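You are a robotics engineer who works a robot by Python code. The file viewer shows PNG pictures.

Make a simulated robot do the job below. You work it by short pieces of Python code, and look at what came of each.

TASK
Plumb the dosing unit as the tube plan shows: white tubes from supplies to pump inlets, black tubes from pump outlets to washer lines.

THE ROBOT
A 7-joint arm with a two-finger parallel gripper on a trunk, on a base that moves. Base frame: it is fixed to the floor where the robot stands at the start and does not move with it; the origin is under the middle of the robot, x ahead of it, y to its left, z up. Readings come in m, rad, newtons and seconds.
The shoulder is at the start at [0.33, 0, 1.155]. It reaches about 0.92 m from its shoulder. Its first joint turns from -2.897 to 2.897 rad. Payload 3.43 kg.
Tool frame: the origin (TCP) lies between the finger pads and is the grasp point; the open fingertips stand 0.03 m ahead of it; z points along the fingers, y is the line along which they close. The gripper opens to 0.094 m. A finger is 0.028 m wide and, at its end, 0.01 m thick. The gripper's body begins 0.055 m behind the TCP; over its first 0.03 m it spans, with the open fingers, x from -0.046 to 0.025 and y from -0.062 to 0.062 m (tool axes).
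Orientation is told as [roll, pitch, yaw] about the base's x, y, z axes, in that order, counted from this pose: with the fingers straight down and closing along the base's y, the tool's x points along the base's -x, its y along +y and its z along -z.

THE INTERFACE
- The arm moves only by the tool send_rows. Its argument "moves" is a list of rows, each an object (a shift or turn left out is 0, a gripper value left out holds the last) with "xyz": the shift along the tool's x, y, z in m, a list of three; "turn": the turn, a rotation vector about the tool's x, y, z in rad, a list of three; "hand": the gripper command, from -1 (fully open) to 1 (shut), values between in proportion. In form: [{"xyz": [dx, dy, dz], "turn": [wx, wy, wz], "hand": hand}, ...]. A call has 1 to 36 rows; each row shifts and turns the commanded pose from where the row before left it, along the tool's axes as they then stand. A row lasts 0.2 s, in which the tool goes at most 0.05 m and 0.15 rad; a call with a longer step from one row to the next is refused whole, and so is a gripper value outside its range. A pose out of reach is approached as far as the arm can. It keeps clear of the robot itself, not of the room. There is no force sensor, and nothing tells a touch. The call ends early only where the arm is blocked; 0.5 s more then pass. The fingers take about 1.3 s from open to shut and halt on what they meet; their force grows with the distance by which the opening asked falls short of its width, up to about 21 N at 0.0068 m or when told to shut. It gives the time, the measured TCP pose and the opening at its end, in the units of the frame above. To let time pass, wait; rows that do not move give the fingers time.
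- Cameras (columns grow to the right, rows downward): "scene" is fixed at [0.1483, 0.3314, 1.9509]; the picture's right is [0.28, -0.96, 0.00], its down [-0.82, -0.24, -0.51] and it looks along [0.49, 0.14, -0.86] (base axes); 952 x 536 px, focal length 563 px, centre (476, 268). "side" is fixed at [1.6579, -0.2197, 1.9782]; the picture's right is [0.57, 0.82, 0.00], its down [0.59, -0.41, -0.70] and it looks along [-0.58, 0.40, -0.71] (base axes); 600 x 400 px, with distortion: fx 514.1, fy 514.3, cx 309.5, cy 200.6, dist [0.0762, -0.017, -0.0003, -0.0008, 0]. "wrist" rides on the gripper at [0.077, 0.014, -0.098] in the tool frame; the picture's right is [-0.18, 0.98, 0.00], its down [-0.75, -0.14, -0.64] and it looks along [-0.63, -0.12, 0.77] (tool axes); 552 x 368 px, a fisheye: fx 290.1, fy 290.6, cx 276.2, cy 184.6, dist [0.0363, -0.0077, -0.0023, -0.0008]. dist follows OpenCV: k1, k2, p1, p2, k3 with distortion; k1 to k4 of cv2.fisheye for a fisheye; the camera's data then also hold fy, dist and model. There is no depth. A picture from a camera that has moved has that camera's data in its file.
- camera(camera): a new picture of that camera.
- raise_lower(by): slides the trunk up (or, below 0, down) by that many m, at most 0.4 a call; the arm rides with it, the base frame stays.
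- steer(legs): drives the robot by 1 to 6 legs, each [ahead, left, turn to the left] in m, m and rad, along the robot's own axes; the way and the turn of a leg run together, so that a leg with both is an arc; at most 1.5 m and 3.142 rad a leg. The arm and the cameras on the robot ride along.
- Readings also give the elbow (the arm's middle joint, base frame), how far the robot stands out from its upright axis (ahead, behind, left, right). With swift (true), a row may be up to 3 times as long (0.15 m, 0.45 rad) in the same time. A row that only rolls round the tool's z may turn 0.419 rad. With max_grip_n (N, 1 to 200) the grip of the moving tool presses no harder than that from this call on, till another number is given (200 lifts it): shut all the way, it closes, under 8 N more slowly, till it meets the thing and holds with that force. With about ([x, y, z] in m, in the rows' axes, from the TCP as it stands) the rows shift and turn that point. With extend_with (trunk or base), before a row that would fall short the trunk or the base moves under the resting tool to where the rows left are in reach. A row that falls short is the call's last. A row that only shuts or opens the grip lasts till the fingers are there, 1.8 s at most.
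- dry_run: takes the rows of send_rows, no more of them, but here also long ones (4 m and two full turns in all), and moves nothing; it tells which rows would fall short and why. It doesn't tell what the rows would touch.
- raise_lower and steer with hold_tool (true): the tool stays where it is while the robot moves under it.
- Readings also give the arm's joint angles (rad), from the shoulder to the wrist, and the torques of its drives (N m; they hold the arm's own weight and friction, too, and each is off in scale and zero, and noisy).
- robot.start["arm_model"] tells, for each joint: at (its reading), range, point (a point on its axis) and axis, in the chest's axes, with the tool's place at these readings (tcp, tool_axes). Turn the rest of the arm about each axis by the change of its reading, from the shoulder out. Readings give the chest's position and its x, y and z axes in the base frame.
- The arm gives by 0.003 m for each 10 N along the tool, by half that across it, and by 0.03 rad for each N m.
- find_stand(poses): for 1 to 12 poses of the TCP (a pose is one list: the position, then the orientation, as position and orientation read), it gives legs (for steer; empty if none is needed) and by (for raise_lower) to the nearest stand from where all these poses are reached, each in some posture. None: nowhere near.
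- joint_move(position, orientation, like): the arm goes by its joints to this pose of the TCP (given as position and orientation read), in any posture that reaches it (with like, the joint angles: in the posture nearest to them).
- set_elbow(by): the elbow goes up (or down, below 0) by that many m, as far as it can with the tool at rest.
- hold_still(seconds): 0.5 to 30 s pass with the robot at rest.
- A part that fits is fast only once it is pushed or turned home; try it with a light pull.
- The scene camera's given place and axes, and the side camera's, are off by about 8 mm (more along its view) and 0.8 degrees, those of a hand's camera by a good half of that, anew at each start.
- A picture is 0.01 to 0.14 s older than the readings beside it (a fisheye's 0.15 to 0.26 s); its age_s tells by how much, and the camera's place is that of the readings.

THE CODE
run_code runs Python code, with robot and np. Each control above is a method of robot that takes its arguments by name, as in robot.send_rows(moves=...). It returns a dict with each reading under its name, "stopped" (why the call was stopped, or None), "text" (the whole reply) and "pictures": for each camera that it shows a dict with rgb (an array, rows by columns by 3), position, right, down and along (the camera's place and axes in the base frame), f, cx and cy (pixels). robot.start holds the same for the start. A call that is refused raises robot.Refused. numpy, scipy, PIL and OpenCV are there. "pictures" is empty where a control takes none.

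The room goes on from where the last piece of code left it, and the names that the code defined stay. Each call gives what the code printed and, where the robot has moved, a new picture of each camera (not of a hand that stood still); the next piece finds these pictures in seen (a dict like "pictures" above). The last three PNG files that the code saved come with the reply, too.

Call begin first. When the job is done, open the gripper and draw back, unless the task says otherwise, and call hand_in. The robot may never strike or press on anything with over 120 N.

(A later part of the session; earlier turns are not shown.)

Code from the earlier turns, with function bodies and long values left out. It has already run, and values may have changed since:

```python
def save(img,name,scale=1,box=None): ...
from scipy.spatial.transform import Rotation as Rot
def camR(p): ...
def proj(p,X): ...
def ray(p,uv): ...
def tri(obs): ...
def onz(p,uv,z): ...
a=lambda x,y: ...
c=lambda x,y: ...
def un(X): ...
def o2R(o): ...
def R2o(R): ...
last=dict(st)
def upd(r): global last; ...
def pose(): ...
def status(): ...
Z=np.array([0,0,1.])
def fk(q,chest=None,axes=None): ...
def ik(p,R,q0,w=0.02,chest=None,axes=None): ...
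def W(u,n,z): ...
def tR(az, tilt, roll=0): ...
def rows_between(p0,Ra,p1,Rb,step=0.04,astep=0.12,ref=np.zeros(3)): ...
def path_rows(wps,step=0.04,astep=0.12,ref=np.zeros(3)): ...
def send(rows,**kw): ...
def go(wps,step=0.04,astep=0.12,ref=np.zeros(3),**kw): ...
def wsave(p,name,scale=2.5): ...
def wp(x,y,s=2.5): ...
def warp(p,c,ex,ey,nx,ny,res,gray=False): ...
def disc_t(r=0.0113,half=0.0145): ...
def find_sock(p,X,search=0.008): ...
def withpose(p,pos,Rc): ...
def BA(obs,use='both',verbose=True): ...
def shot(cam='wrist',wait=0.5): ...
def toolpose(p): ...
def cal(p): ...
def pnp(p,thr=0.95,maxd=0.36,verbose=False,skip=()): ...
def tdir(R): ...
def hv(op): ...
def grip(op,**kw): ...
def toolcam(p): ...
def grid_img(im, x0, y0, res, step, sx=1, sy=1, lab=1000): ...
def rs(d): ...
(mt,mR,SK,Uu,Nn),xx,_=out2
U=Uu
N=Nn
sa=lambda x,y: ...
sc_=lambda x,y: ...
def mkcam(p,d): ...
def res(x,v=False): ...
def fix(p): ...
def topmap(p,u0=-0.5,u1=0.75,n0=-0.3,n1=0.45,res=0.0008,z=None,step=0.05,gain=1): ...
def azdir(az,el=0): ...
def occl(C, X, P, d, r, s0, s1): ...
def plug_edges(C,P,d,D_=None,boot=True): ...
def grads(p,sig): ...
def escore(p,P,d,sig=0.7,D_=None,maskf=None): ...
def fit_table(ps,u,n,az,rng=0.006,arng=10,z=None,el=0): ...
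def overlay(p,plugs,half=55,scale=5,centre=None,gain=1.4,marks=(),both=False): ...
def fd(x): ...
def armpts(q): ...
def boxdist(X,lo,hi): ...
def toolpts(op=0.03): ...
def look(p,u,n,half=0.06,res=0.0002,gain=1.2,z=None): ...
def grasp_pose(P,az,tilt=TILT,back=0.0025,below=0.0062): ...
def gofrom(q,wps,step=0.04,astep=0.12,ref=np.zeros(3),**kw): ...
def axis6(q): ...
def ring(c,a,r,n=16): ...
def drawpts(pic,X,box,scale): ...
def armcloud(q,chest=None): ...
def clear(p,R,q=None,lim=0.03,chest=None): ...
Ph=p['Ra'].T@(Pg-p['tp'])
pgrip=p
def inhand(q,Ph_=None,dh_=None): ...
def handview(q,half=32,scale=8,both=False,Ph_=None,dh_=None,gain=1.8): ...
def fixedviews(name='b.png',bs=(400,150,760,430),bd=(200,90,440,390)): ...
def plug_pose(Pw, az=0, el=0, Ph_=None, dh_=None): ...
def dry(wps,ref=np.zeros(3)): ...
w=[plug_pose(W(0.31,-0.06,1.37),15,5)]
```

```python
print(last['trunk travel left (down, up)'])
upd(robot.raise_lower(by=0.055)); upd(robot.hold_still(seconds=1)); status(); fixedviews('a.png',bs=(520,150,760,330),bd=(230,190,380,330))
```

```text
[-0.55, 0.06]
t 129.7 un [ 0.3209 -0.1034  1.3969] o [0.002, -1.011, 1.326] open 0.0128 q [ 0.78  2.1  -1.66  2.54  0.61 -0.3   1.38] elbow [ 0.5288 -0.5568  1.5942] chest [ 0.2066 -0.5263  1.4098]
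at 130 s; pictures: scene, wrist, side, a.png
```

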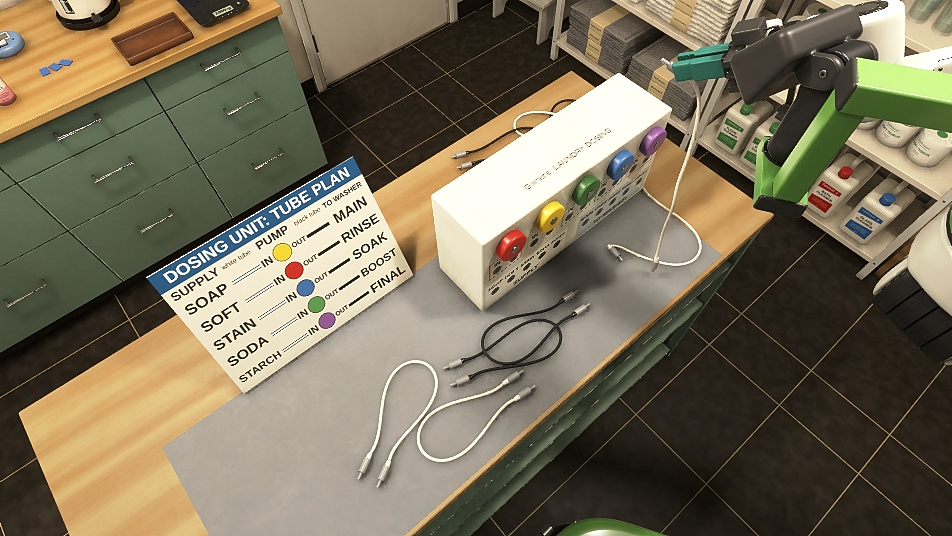

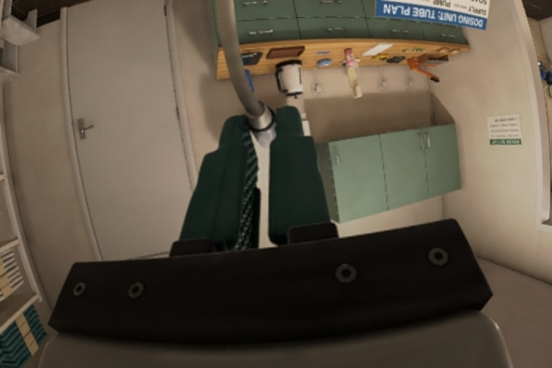

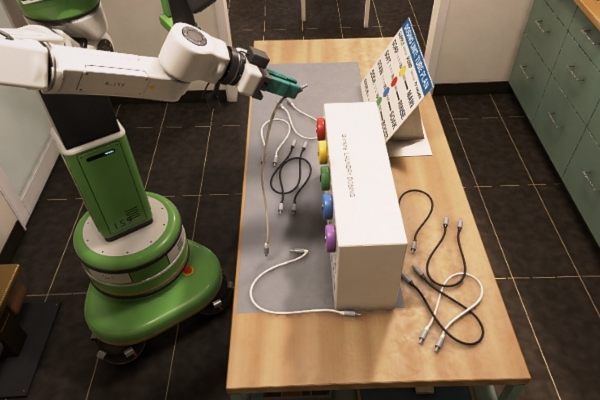

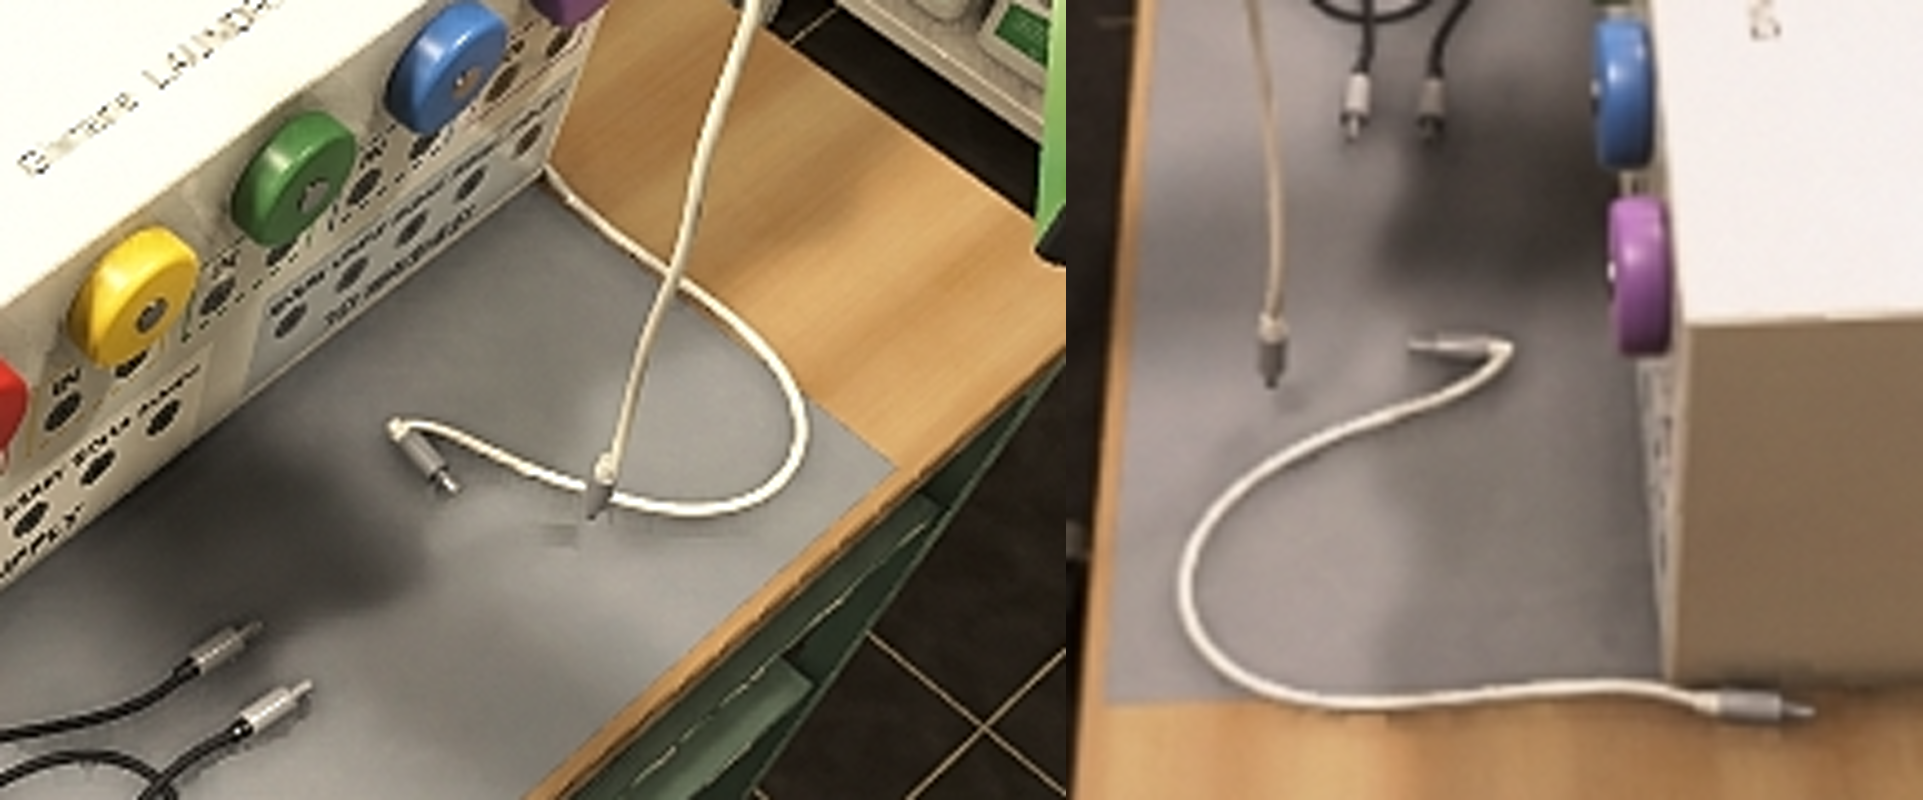

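```python
def check(wps,ref=np.zeros(3),start=None,lim=0.012):
    p,R=start or pose(); q=np.array(last['joint angles']); rows=[]; worst={}
    for p1,R1 in wps:
        R1=R if R1 is None else R1
        rr=rows_between(p,R,np.array(p1),R1,0.05,0.2,ref); rows+=rows_between(p,R,np.array(p1),R1,0.1,0.3,ref)
        for r in rr:
            p=p+R@np.array(r['xyz']); R=R@Rot.from_rotvec(r['turn']).as_matrix(); q,e=ik(p,R,q,0.05)
            for k,v in clear(p,R,q,lim).items(): worst[k]=min(v,worst.get(k,1))
    t=robot.dry_run(moves=rows[:36])['text']
    return t,worst,q
class Halt(Exception): pass
def sgo(wps,step=0.03,astep=0.1,ref=np.zeros(3),frm=None,force=False,**kw):
    t,worst,q=check(wps,ref,(frm['tp'],frm['Ra']) if frm else None)
    if 'short' in t and 'would fall short' in t: raise Halt(t)
    if worst:
        print('  near:',worst)
        if min(worst.values())<0.004 and not force: raise Halt('too near')
    r=gofrom(frm,wps,step,astep,ref,**kw) if frm else send(path_rows(wps,step,astep,ref),**kw)
    p,R=pose(); e=p-wps[-1][0]
    if r.get('stopped') or np.linalg.norm(e)>0.006: status(); raise Halt(f'off by {e} {r.get("stopped")}')
    return r
def drive(du,dn=0,turn=0,**kw):
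    h=last['robot x, y, heading'][2]; d=du*U+dn*N
    return upd(robot.steer(legs=[[float(d[0]*np.cos(h)+d[1]*np.sin(h)),float(-d[0]*np.sin(h)+d[1]*np.cos(h)),turn]],**kw))
w=[plug_pose(W(0.33,0.0,1.42),10,10)]; print(check(w,Ph))
w=[plug_pose(W(0.33,0.03,1.42),10,0)]; print(check(w,Ph))
X,res=tri([(fix(seen['scene']),(790,52)),(fix(seen['side']),(185,0))]); print(un(X),res)
print(last['stands out'],un(np.array(last['robot x, y, heading'])*[1,1,0]))
```

```text
("would fall short: row 1 (row 1: the arm would meet the robot's body; short by 0.062 m and 0.157 rad; another posture of the arm reaches the last pose; with extend_with the robot looks for a place from which the rows are in reach)", {}, array([ 0.587 ,  2.1642, -1.4689,  2.3391,  1.3122, -0.5709,  1.0295]))
("would fall short: row 1, 2 (row 1: the arm would meet the robot's body; short by 0.057 m and 0.175 rad; another posture of the arm reaches the last pose; with extend_with the robot looks for a place from which the rows are in reach)", {}, array([ 0.4109,  2.1642, -1.4343,  2.1307,  1.6847, -0.7942,  0.748 ]))
[ 0.2381 -0.2588  1.5353] [0.021, 0.021]
[0.692, 0.45, 0.332, 0.324] [-0.0748 -0.7003 -0.    ]
at 134 s; pictures: scene, wrist, side
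```

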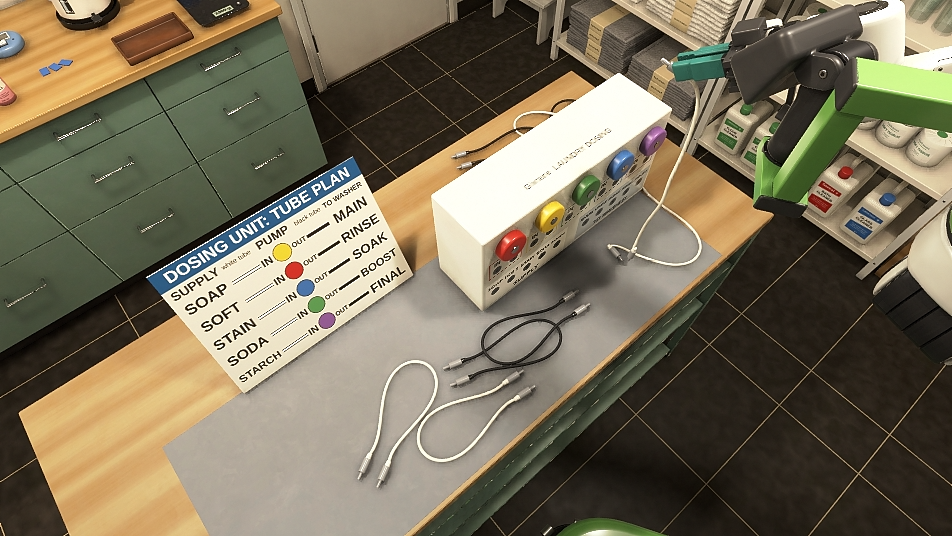

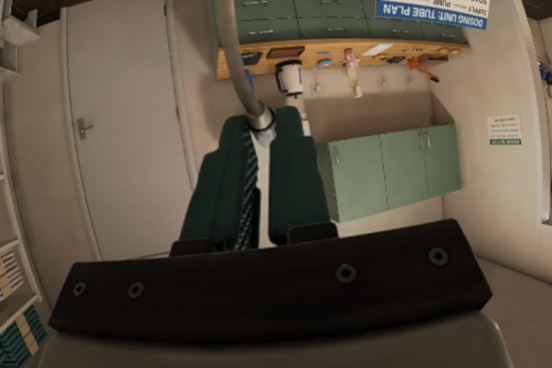

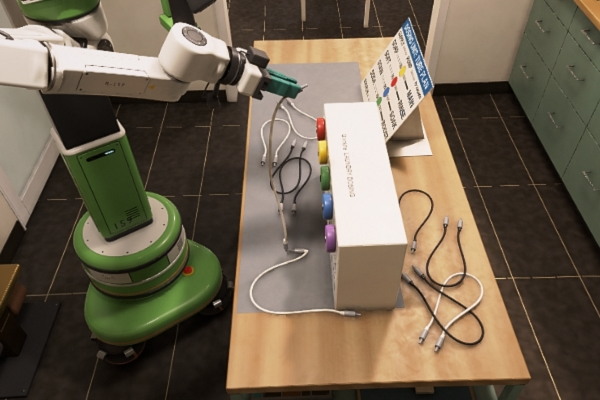

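```python
for tgt in [(0.36,-0.02,1.44,0,35),(0.38,-0.03,1.44,10,35),(0.36,-0.03,1.44,10,45)]:
    w=[plug_pose(W(*tgt[:3]),*tgt[3:])]; print(tgt,check(w,Ph))
```

```text
(0.36, -0.02, 1.44, 0, 35) ('every row is in reach', {}, array([ 0.6674,  1.8088, -1.5958,  2.4966,  0.2939, -0.7834,  1.5986]))
(0.38, -0.03, 1.44, 10, 35) ('every row is in reach', {}, array([ 0.7905,  1.7746, -1.5881,  2.4198,  0.3952, -0.4352,  1.3919]))
(0.36, -0.03, 1.44, 10, 45) ('every row is in reach', {}, array([ 0.7362,  1.5105, -1.6086,  2.4531,  0.1414, -0.5447,  1.3799]))
at 139 s; pictures: scene, wrist, side
```

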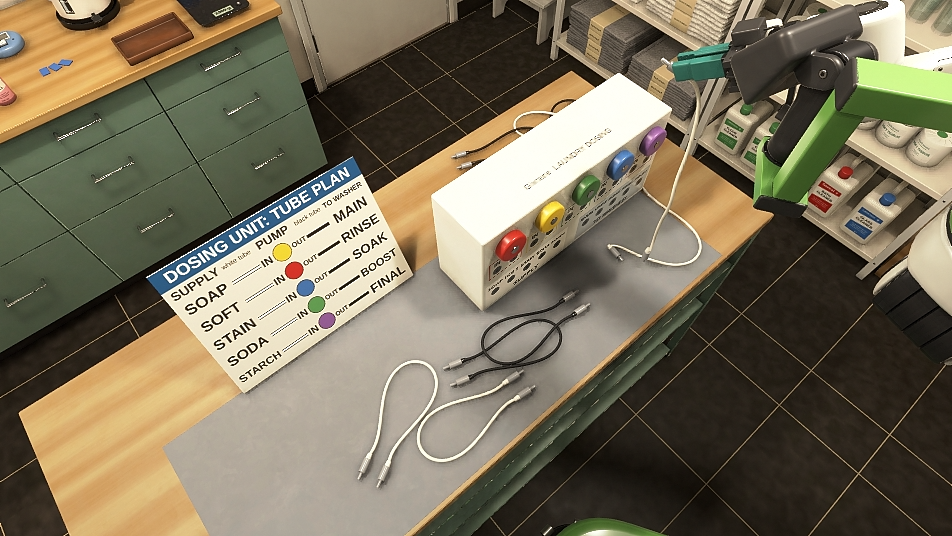

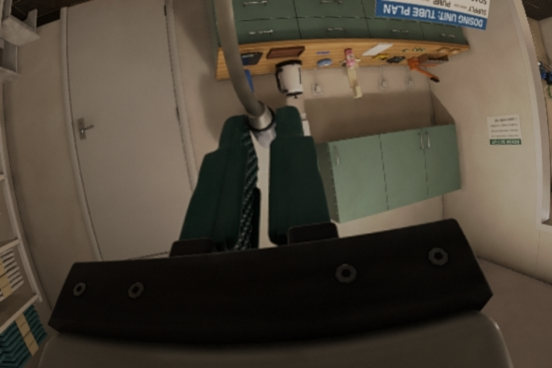

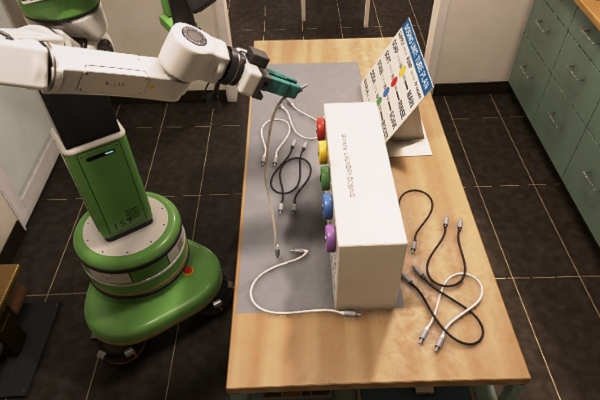

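```python
sgo([plug_pose(W(0.36,-0.035,1.47),0,35)],step=0.01,astep=0.04,ref=Ph); upd(robot.hold_still(seconds=2)); status()
drive(-0.40); status()
drive(-0.38); upd(robot.hold_still(seconds=2)); status()
```

```text
t 146.7 un [ 0.3617 -0.0762  1.4718] o [-0.005, -1.312, 1.011] open 0.0128 q [ 0.73  1.87 -1.51  2.52  0.39 -0.75  1.6 ] elbow [ 0.5603 -0.5487  1.5243] chest [ 0.2066 -0.5257  1.4103]
t 149.7 un [-0.0426 -0.0782  1.4726] o [-0.006, -1.311, 1.014] open 0.0128 q [ 0.74  1.87 -1.51  2.52  0.39 -0.75  1.6 ] elbow [ 0.1604 -0.5498  1.5215] chest [-0.1963 -0.5289  1.4105]
t 155.0 un [-0.4248 -0.0759  1.4717] o [-0.004, -1.311, 1.018] open 0.0128 q [ 0.74  1.87 -1.51  2.52  0.39 -0.75  1.6 ] elbow [-0.2221 -0.5503  1.5235] chest [-0.5774 -0.5264  1.4101]
at 155 s; pictures: scene, wrist, side
```

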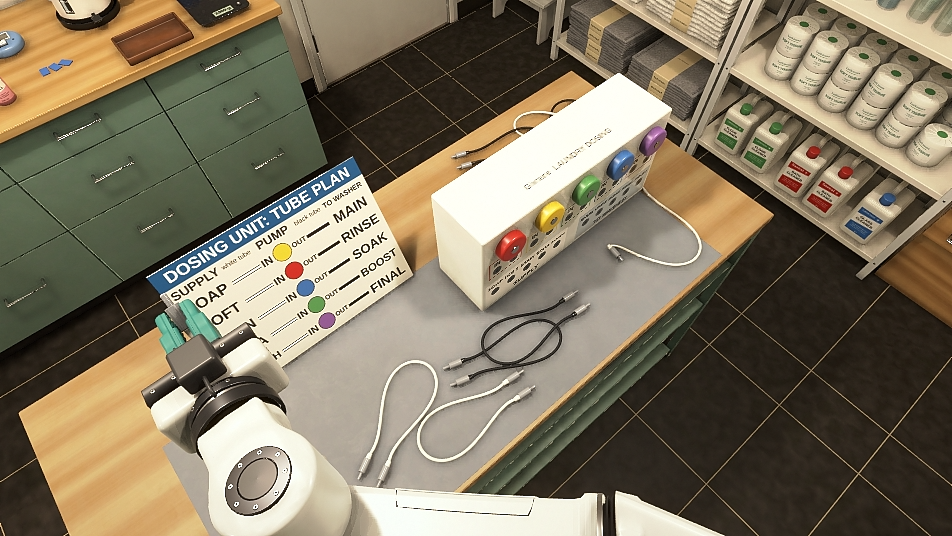

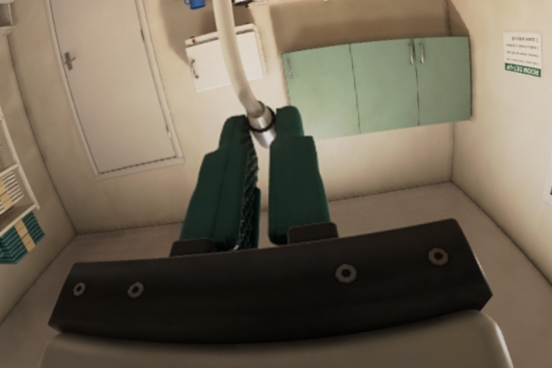

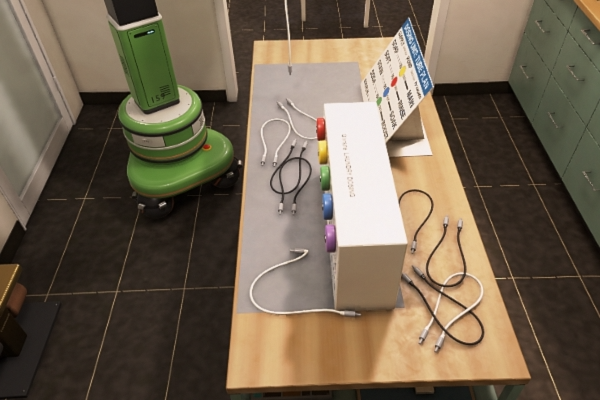

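```python
sgo([plug_pose(W(-0.42,0.14,1.44),0,35)],step=0.012,astep=0.04,ref=Ph); upd(robot.hold_still(seconds=3))
sgo([plug_pose(W(-0.40,0.14,1.37),0,25),plug_pose(W(-0.32,0.135,1.25),-10,10),plug_pose(W(-0.20,0.11,1.15),-20,0)],step=0.015,astep=0.05,ref=Ph); status()
```

```text
t 171.4 un [-0.2119  0.0804  1.1756] o [0.004, -0.695, 0.663] open 0.0128 q [ 0.18  1.79 -2.17  1.6   1.   -0.53  1.24] elbow [-0.2494 -0.3596  1.4715] chest [-0.5777 -0.5263  1.4096]
at 171 s; pictures: scene, wrist, side
```

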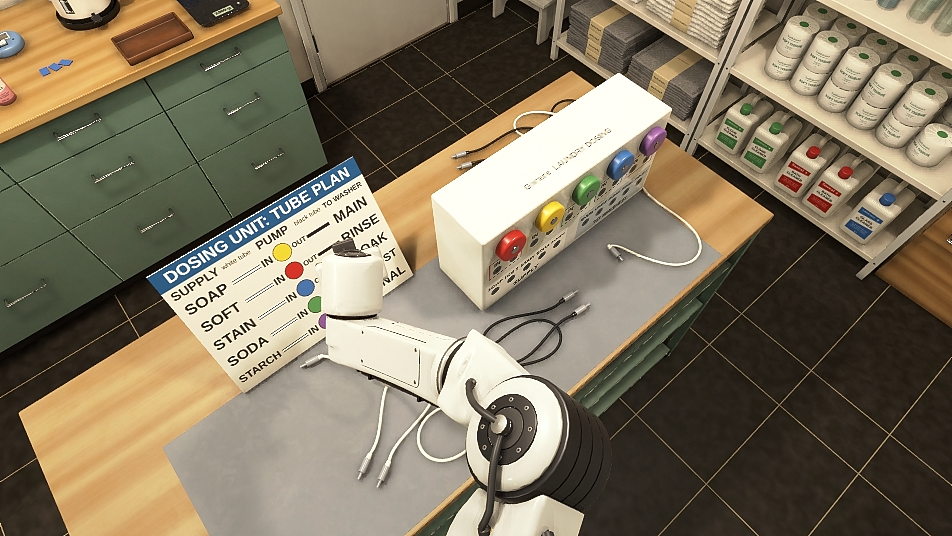

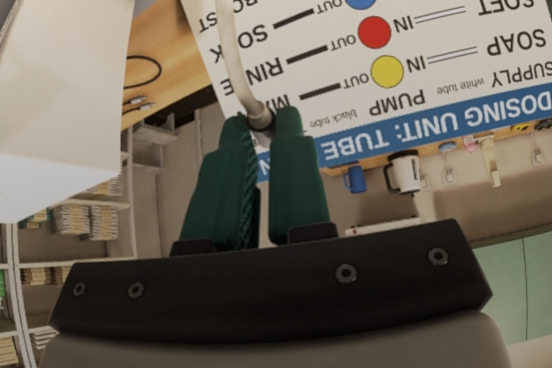

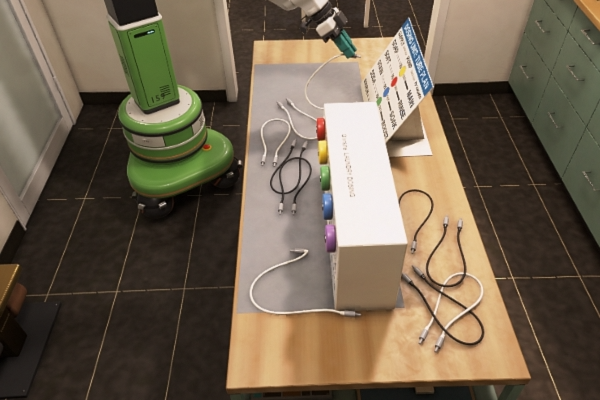

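```python
sgo([plug_pose(W(-0.13,0.03,1.05),-20,0)],step=0.02,astep=0.05,ref=Ph)
drive(0.36,hold_tool=True); status()
sgo([plug_pose(W(-0.07,-0.06,0.97),-10,0),plug_pose(W(0.0318,-0.035,0.9165),0,0)],step=0.015,astep=0.05,ref=Ph); p=pnp(shot(),verbose=True); status()
print(un(inhand(p)[0]),tdir(p['Ra']))
save(np.hstack([handview(pgrip,gain=1.3),handview(p,both=True,gain=1.3)]),'a.png')
```

```text
t 181.3 un [-0.1415 -0.0011  1.0773] o [-0.001, -0.7, 0.657] open 0.0128 q [ 0.06  1.33 -2.09  2.09  0.36 -1.3   1.74] elbow [ 0.0779 -0.3263  1.3126] chest [-0.2187 -0.529   1.4161]
pnp ['L3', 'L4', 'L5', 'L6'] [-0.0002  0.0003 -0.0001 -0.0002 -0.0002  0.0001] rms 0.021776154993560604
t 186.0 un [ 0.0336 -0.0667  0.944 ] o [0.004, -0.697, 1.002] open 0.0128 q [ 0.44  1.33 -2.4   1.74  0.04 -0.44  1.47] elbow [ 0.1299 -0.4595  1.293 ] chest [-0.2192 -0.5283  1.4091]
[ 0.0328 -0.0344  0.9169] [-0.23 39.9   0.1 ]
at 186 s; pictures: scene, wrist, side, a.png
```

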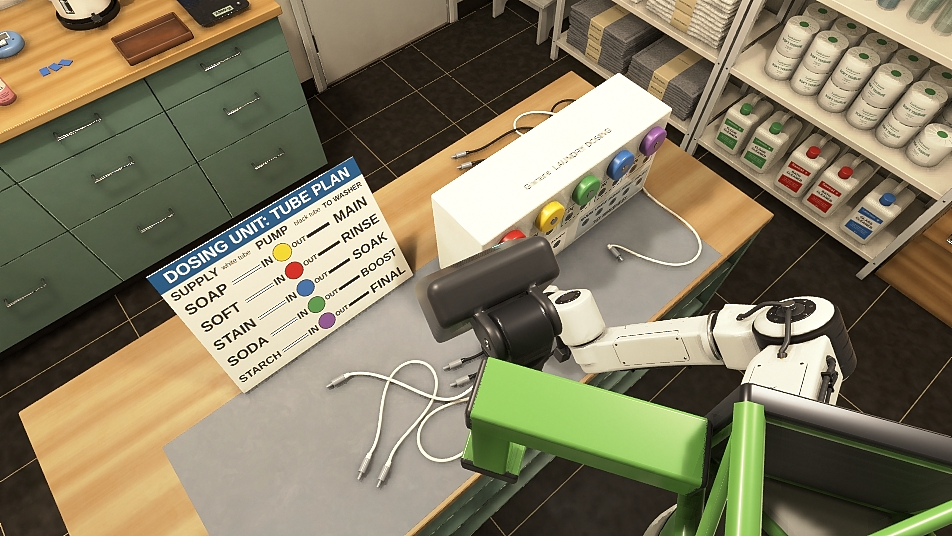

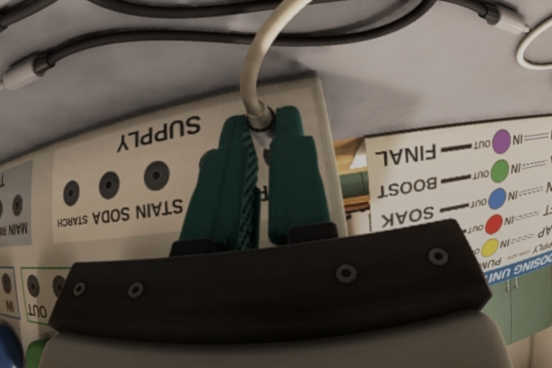

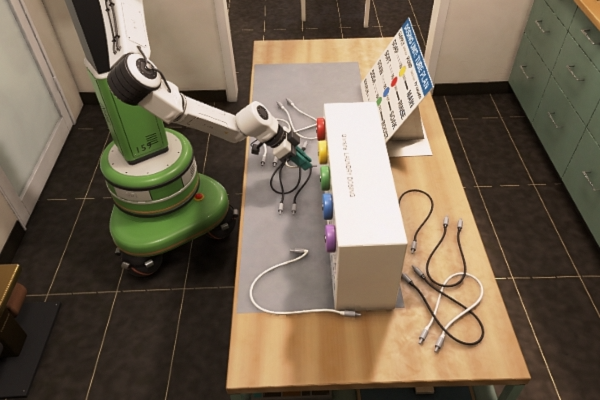

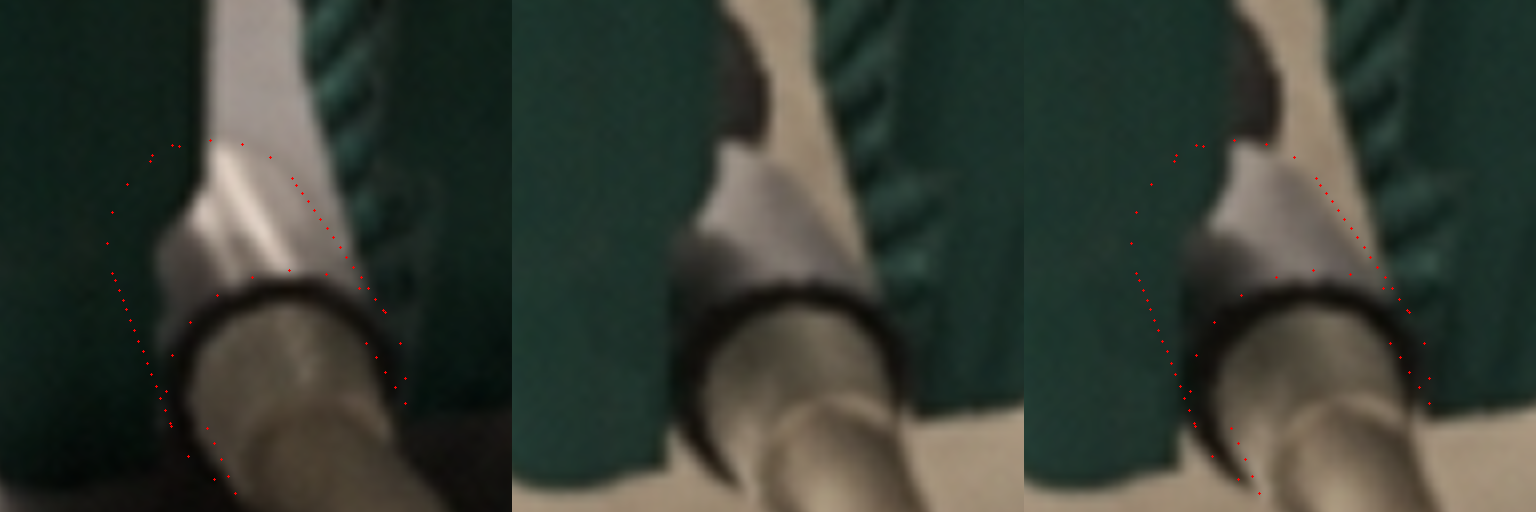

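```python
Ph[1]=0.0007
def rel(d,step=0.002,R=None,**kw):
    R=pose()[1] if R is None else R; n=max(1,int(np.ceil(np.linalg.norm(d)/step)))
    return send([{'xyz':(R.T@np.asarray(d)/n).tolist()}]*n,**kw)
def serr(q,k):
    P_,d_=inhand(q); T=P_+d_*0.010; e=T-SK[k]
    return np.array([e@U,(P_-SK[k])@N,e[2]])*1000
def align(k,gap=0.017,off=(0,0),tol=0.35,its=4):
    for i in range(its):
        q=pnp(shot()); e=serr(q,k)-[off[0],0,off[1]]
        P_,d_=inhand(q); ang=np.degrees(np.arccos(min(1,d_@N)))
        print(' align',k,e.round(2),'ang',round(ang,2),'n',q['nsock'])
        if abs(e[0])<tol and abs(e[2])<tol and abs(e[1]+gap*1000)<1.0 and ang<1.5: break
        if i<its-1: gofrom(q,[plug_pose(SK[k]-N*gap+U*off[0]/1000+Z*off[1]/1000)],step=0.006,astep=0.03,ref=Ph)
    return q
p=align('L1'); cmd=serr(p,'L1')[1]; hv_=[handview(p,gain=1.3)]
for d in (6,4):
    rel(N*d/1000); cmd+=d; p=pnp(shot()); print('cmd',round(cmd,1),'meas',serr(p,'L1').round(2),tdir(p['Ra']),last['opening'],last['joint torques']); hv_.append(handview(p,gain=1.3))
save(np.hstack(hv_),'a.png')
```

```text
align L1 [  0.53 -34.4    0.38] ang 0.24 n 4
 align L1 [ -0.42 -16.91  -0.22] ang 0.22 n 4
 align L1 [ -0.41 -16.94  -0.24] ang 0.21 n 4
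 align L1 [  0.19 -16.78   0.18] ang 0.47 n 3
cmd -10.8 meas [ -0.06 -11.65   0.34] [-0.19 40.22 -0.14] 0.0128 [0.08, 19.92, 9.27, 0.82, -0.7, -0.16, -0.05]
cmd -6.8 meas [ 0.12 -9.13  0.19] [-0.15 40.09 -0.12] 0.0128 [-0.9, 20.08, 9.92, 0.37, -0.73, -0.38, 0.0]
at 193 s; pictures: scene, wrist, side, a.png
```

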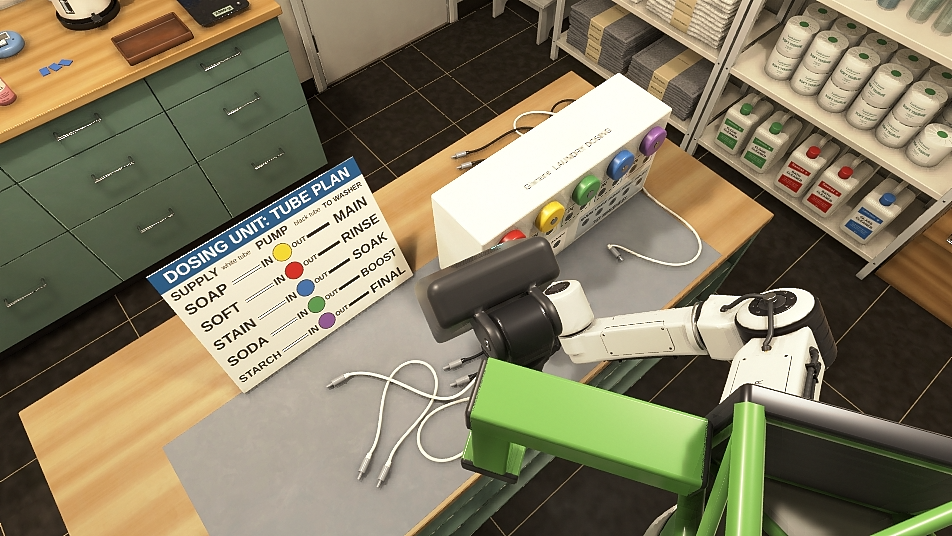

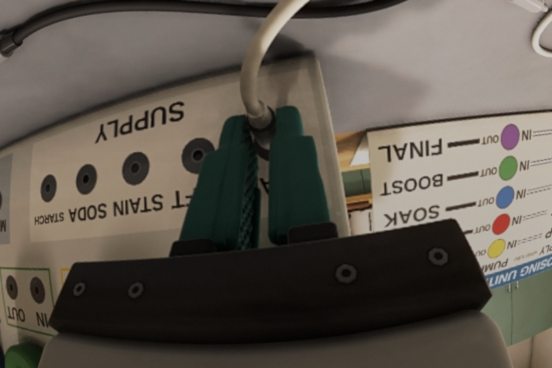

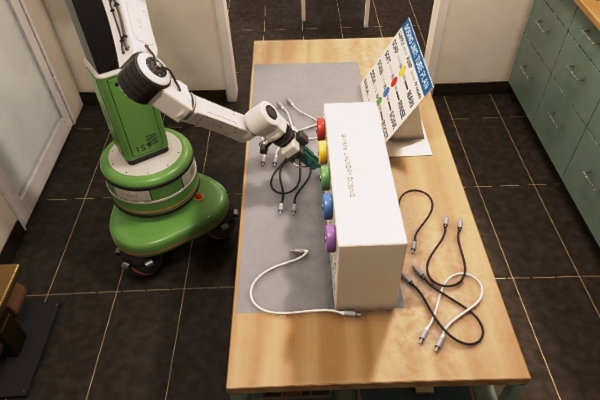

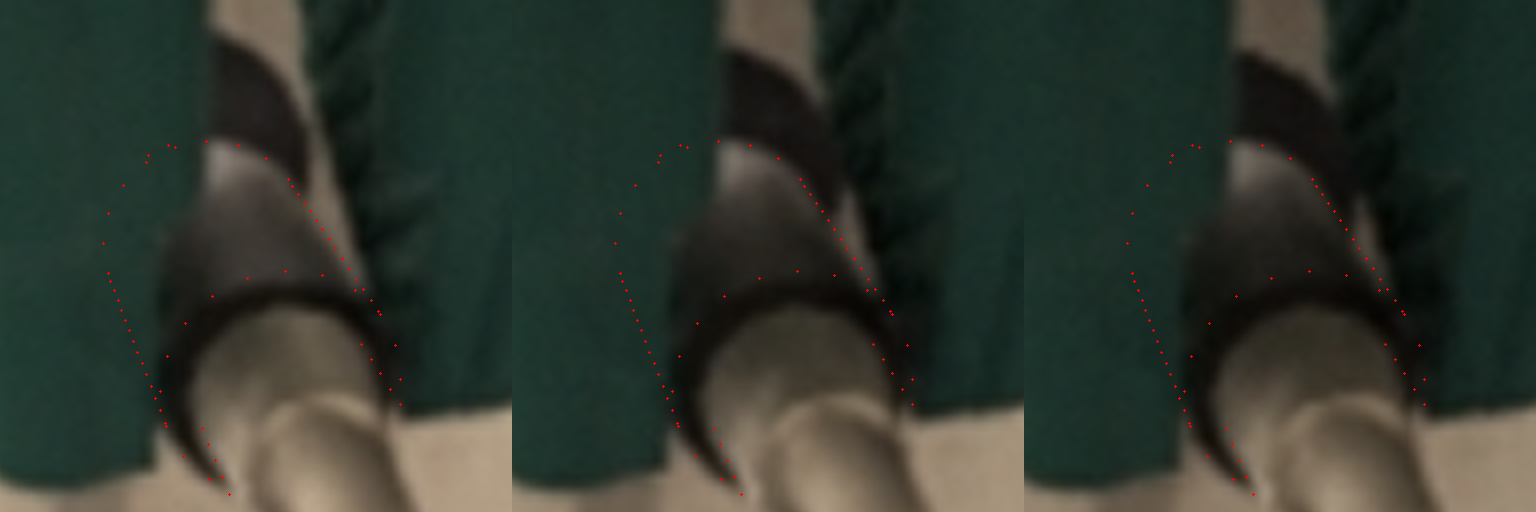

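```python
hv_=[]
for d in (2,2,2,2):
    rel(N*d/1000); cmd+=d; p=pnp(shot()); e=serr(p,'L1'); print('cmd',round(cmd,1),'meas',e.round(2),p['nsock'],tdir(p['Ra']),last['opening'],last['joint torques']); hv_.append(handview(p,gain=1.6,scale=6))
    if cmd-e[1]>6: break
save(np.hstack(hv_),'a.png')
```

```text
cmd -4.8 meas [-0.09 -6.88  0.33] 4 [-0.09 40.08 -0.11] 0.0128 [0.17, 20.03, 9.55, -0.59, -0.7, -0.38, -0.03]
cmd -2.8 meas [ 0.02 -5.93  0.26] 4 [-0.06 40.01 -0.11] 0.0128 [-0.57, 20.3, 10.12, 0.06, -0.89, -0.31, 0.03]
cmd -0.8 meas [ 0.09 -5.22  0.03] 4 [-0.14 39.87 -0.13] 0.0128 [-1.74, 20.57, 11.32, -0.08, -0.89, -0.18, 0.02]
cmd 1.2 meas [ 0.12 -4.85 -0.26] 4 [-0.13 39.53 -0.03] 0.0128 [-2.27, 21.61, 13.03, -0.36, -1.2, -0.27, 0.04]
at 197 s; pictures: scene, wrist, side, a.png
```

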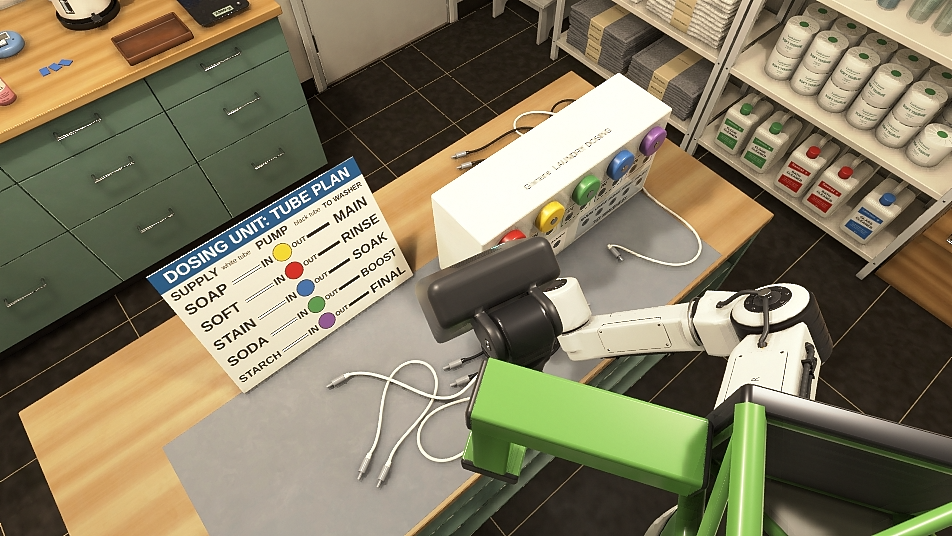

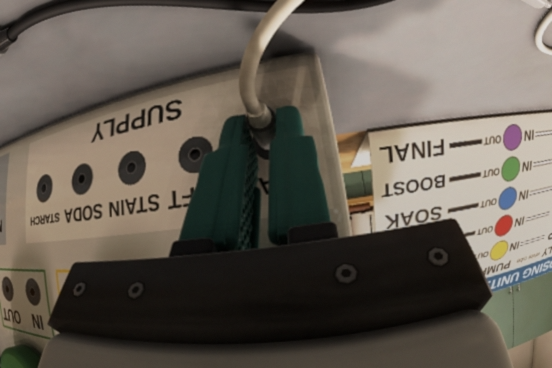

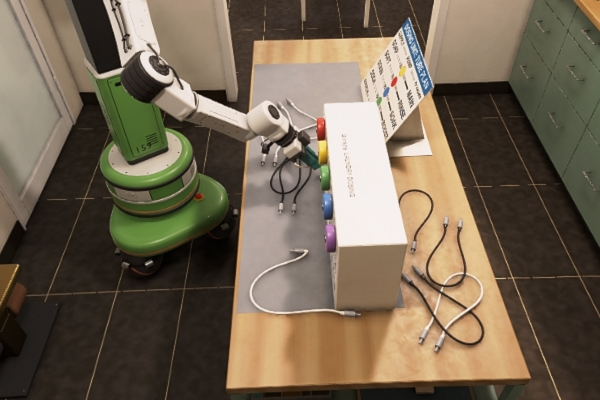

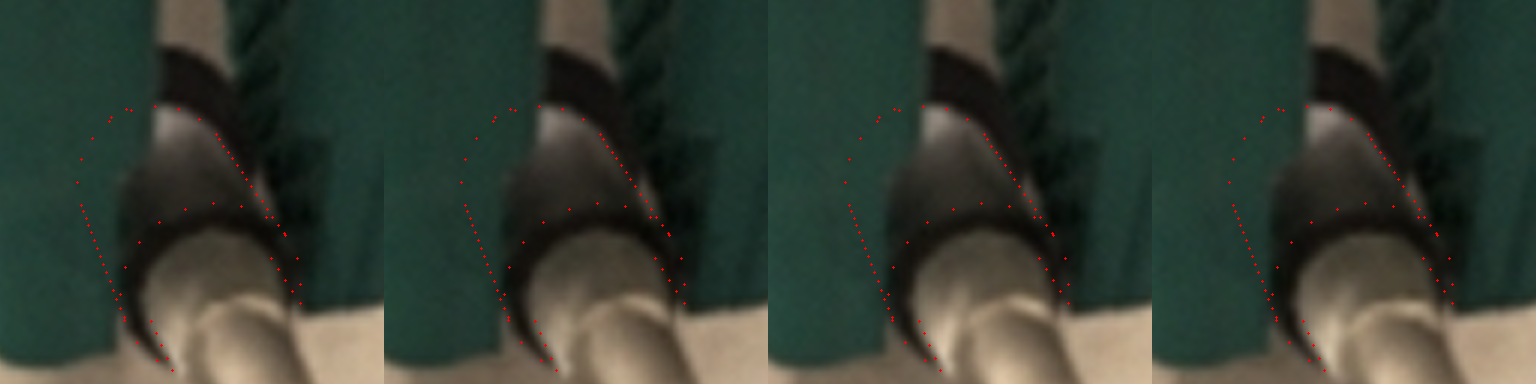

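```python
def jac(q,pt):
    p0,R0_,_=fk(q); J=[]
    for i in range(7):
        dq=np.array(q,float); dq[i]+=1e-5; p1,R1,_=fk(dq); J.append(((p1+R1@pt)-(p0+R0_@pt))/1e-5)
    return np.array(J)
def force(t0,t1=None):
    t1=last['joint torques'] if t1 is None else t1
    J=jac(last['joint angles'],Ph); w=np.array([1,1,1,1,3,3,3.])
    F=np.linalg.lstsq(J*w[:,None],(np.array(t1)-np.array(t0))*w,rcond=None)[0]; return np.array([F@U,F@N,F[2]]).round(1)
t0=[0.08, 19.92, 9.27, 0.82, -0.7, -0.16, -0.05]
print(force(t0))
hv_=[]
for d in (2,2):
    rel(N*d/1000); cmd+=d; p=pnp(shot()); e=serr(p,'L1'); print('cmd',round(cmd,1),'meas',e.round(2),p['nsock'],tdir(p['Ra']),last['opening'],force(t0),un(p['tcp']+p['Rt']@Ph)); hv_.append(handview(p,gain=1.6,scale=6))
    if e[1]>-1.5: break
save(np.hstack(hv_),'a.png')
```

```text
[ 1.1 10.5 -0.7]
cmd 3.2 meas [ 0.41 -3.74 -0.99] 4 [-0.23 39.41 -0.06] 0.0128 [ 1.1 15.7 -2.1] [ 0.0318 -0.0037  0.9148]
cmd 5.2 meas [ 0.28 -0.66 -0.76] 4 [-0.16 39.71 -0.04] 0.0128 [ 0.9 11.1 -3.6] [ 0.0316 -0.0008  0.9157]
at 199 s; pictures: scene, wrist, side, a.png
```

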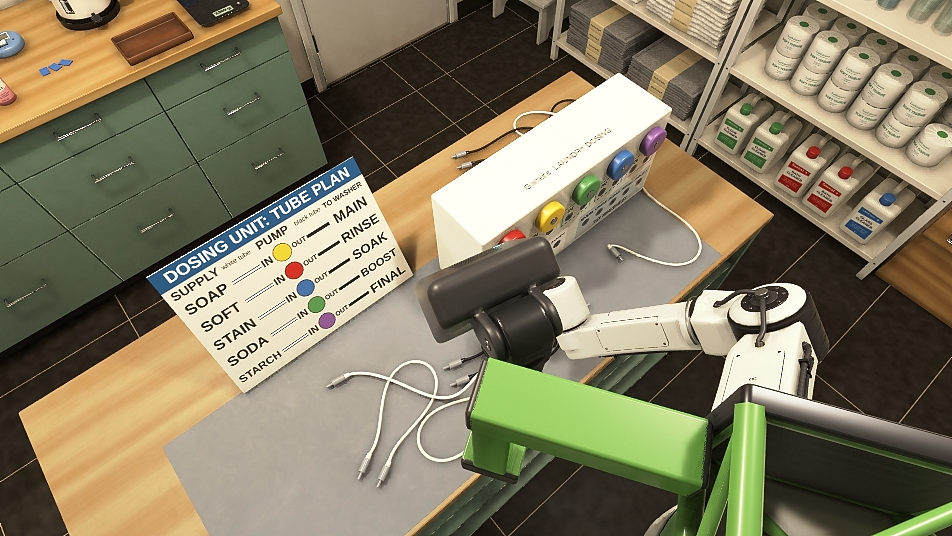

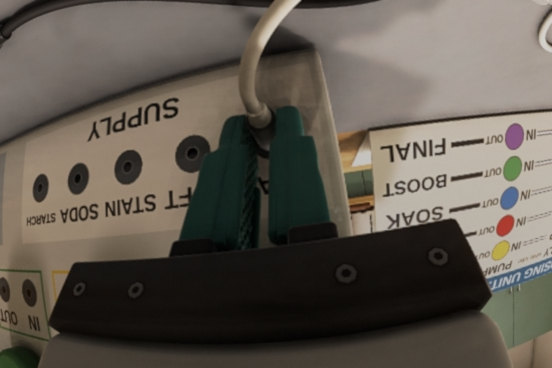

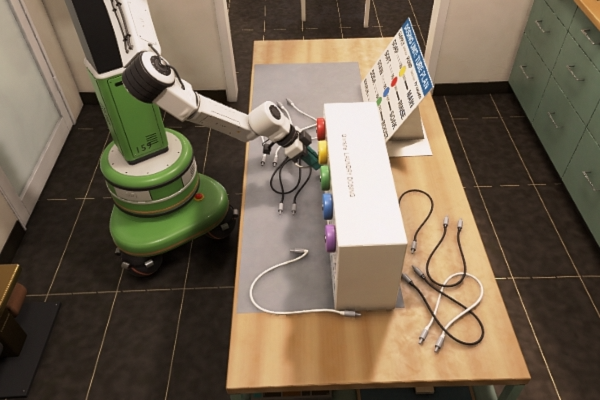

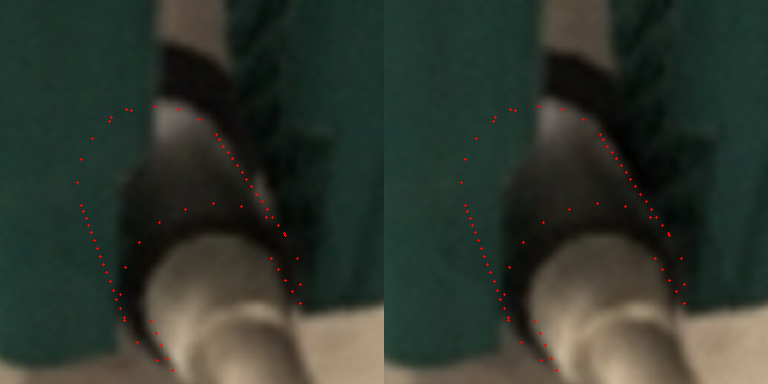

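```python
for d in (1.5,-4,-2,-2,-1.5):
    rel(N*d/1000); cmd+=d; p=pnp(shot()); e=serr(p,'L1'); F=force(t0); print('cmd',round(cmd,1),'meas',e.round(2),p['nsock'],last['opening'],F)
    if F[1]<-4: break
```

```text
cmd 6.7 meas [ 0.37 -0.02 -0.99] 4 0.0128 [ 0.7 13.7 -0.6]
cmd 2.7 meas [ 0.42  0.17 -0.88] 4 0.0128 [-0.1  5.2 -1.7]
cmd 0.7 meas [ 0.25 -0.12 -0.6 ] 4 0.0128 [-0.3  0.6 -0. ]
cmd -1.3 meas [ 0.21  0.01 -0.27] 4 0.0128 [-0.7 -5.3  1.6]
at 203 s; pictures: scene, wrist, side
```

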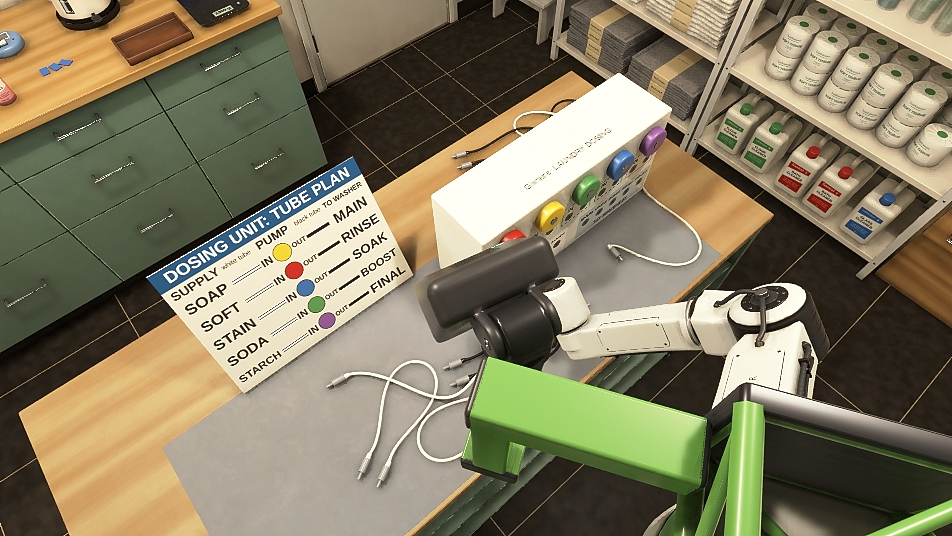

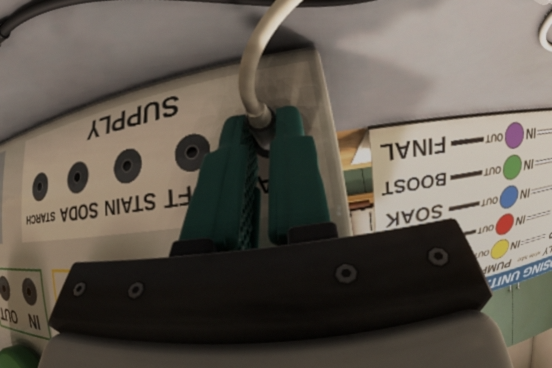

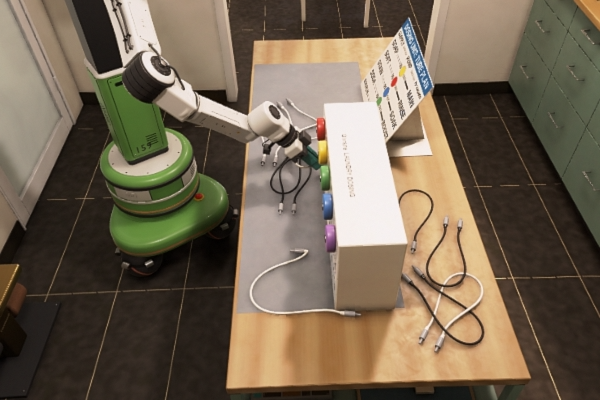

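```python
def release(op=0.026,back=0.05):
    grip(op); p_,R=pose(); rel(-R[:,2]*0.015+Z*0.006-N*0.002,step=0.007); rel(-R[:,2]*back+Z*0.02,step=0.02)
rel(N*0.0017); release(); seated={'L1':'W'}
sgo([(W(0.09,-0.10,1.04),tR(20,25))]); grip(0.094); p=pnp(shot(),verbose=True)
save(overlay(p,[(SK['L1'],N)],both=True,half=45,scale=6),'a.png')
drive(0.30); status()
def maps(name='b.png',u0=-0.5,u1=0.72,n0=-0.27,n1=0.2,res=0.0008,which=('scene','side')):
    save(np.vstack([topmap(shot(c,0),u0,u1,n0,n1,res) for c in which]),name)
maps()
```

```text
pnp ['L2', 'L3', 'L4', 'L5', 'L6', 'U1', 'U2', 'U5'] [ 0.0002 -0.0001 -0.0002 -0.0004 -0.0004  0.0002] rms 0.037887823274855785
t 213.8 un [ 0.3881 -0.0975  1.039 ] o [0.0, -0.431, 1.36] open 0.0942 q [ 0.25  1.88 -2.58  1.91  1.18 -0.12  0.54] elbow [ 0.4215 -0.3919  1.4937] chest [ 0.0805 -0.527   1.4133]
at 214 s; pictures: scene, wrist, side, a.png, b.png
```

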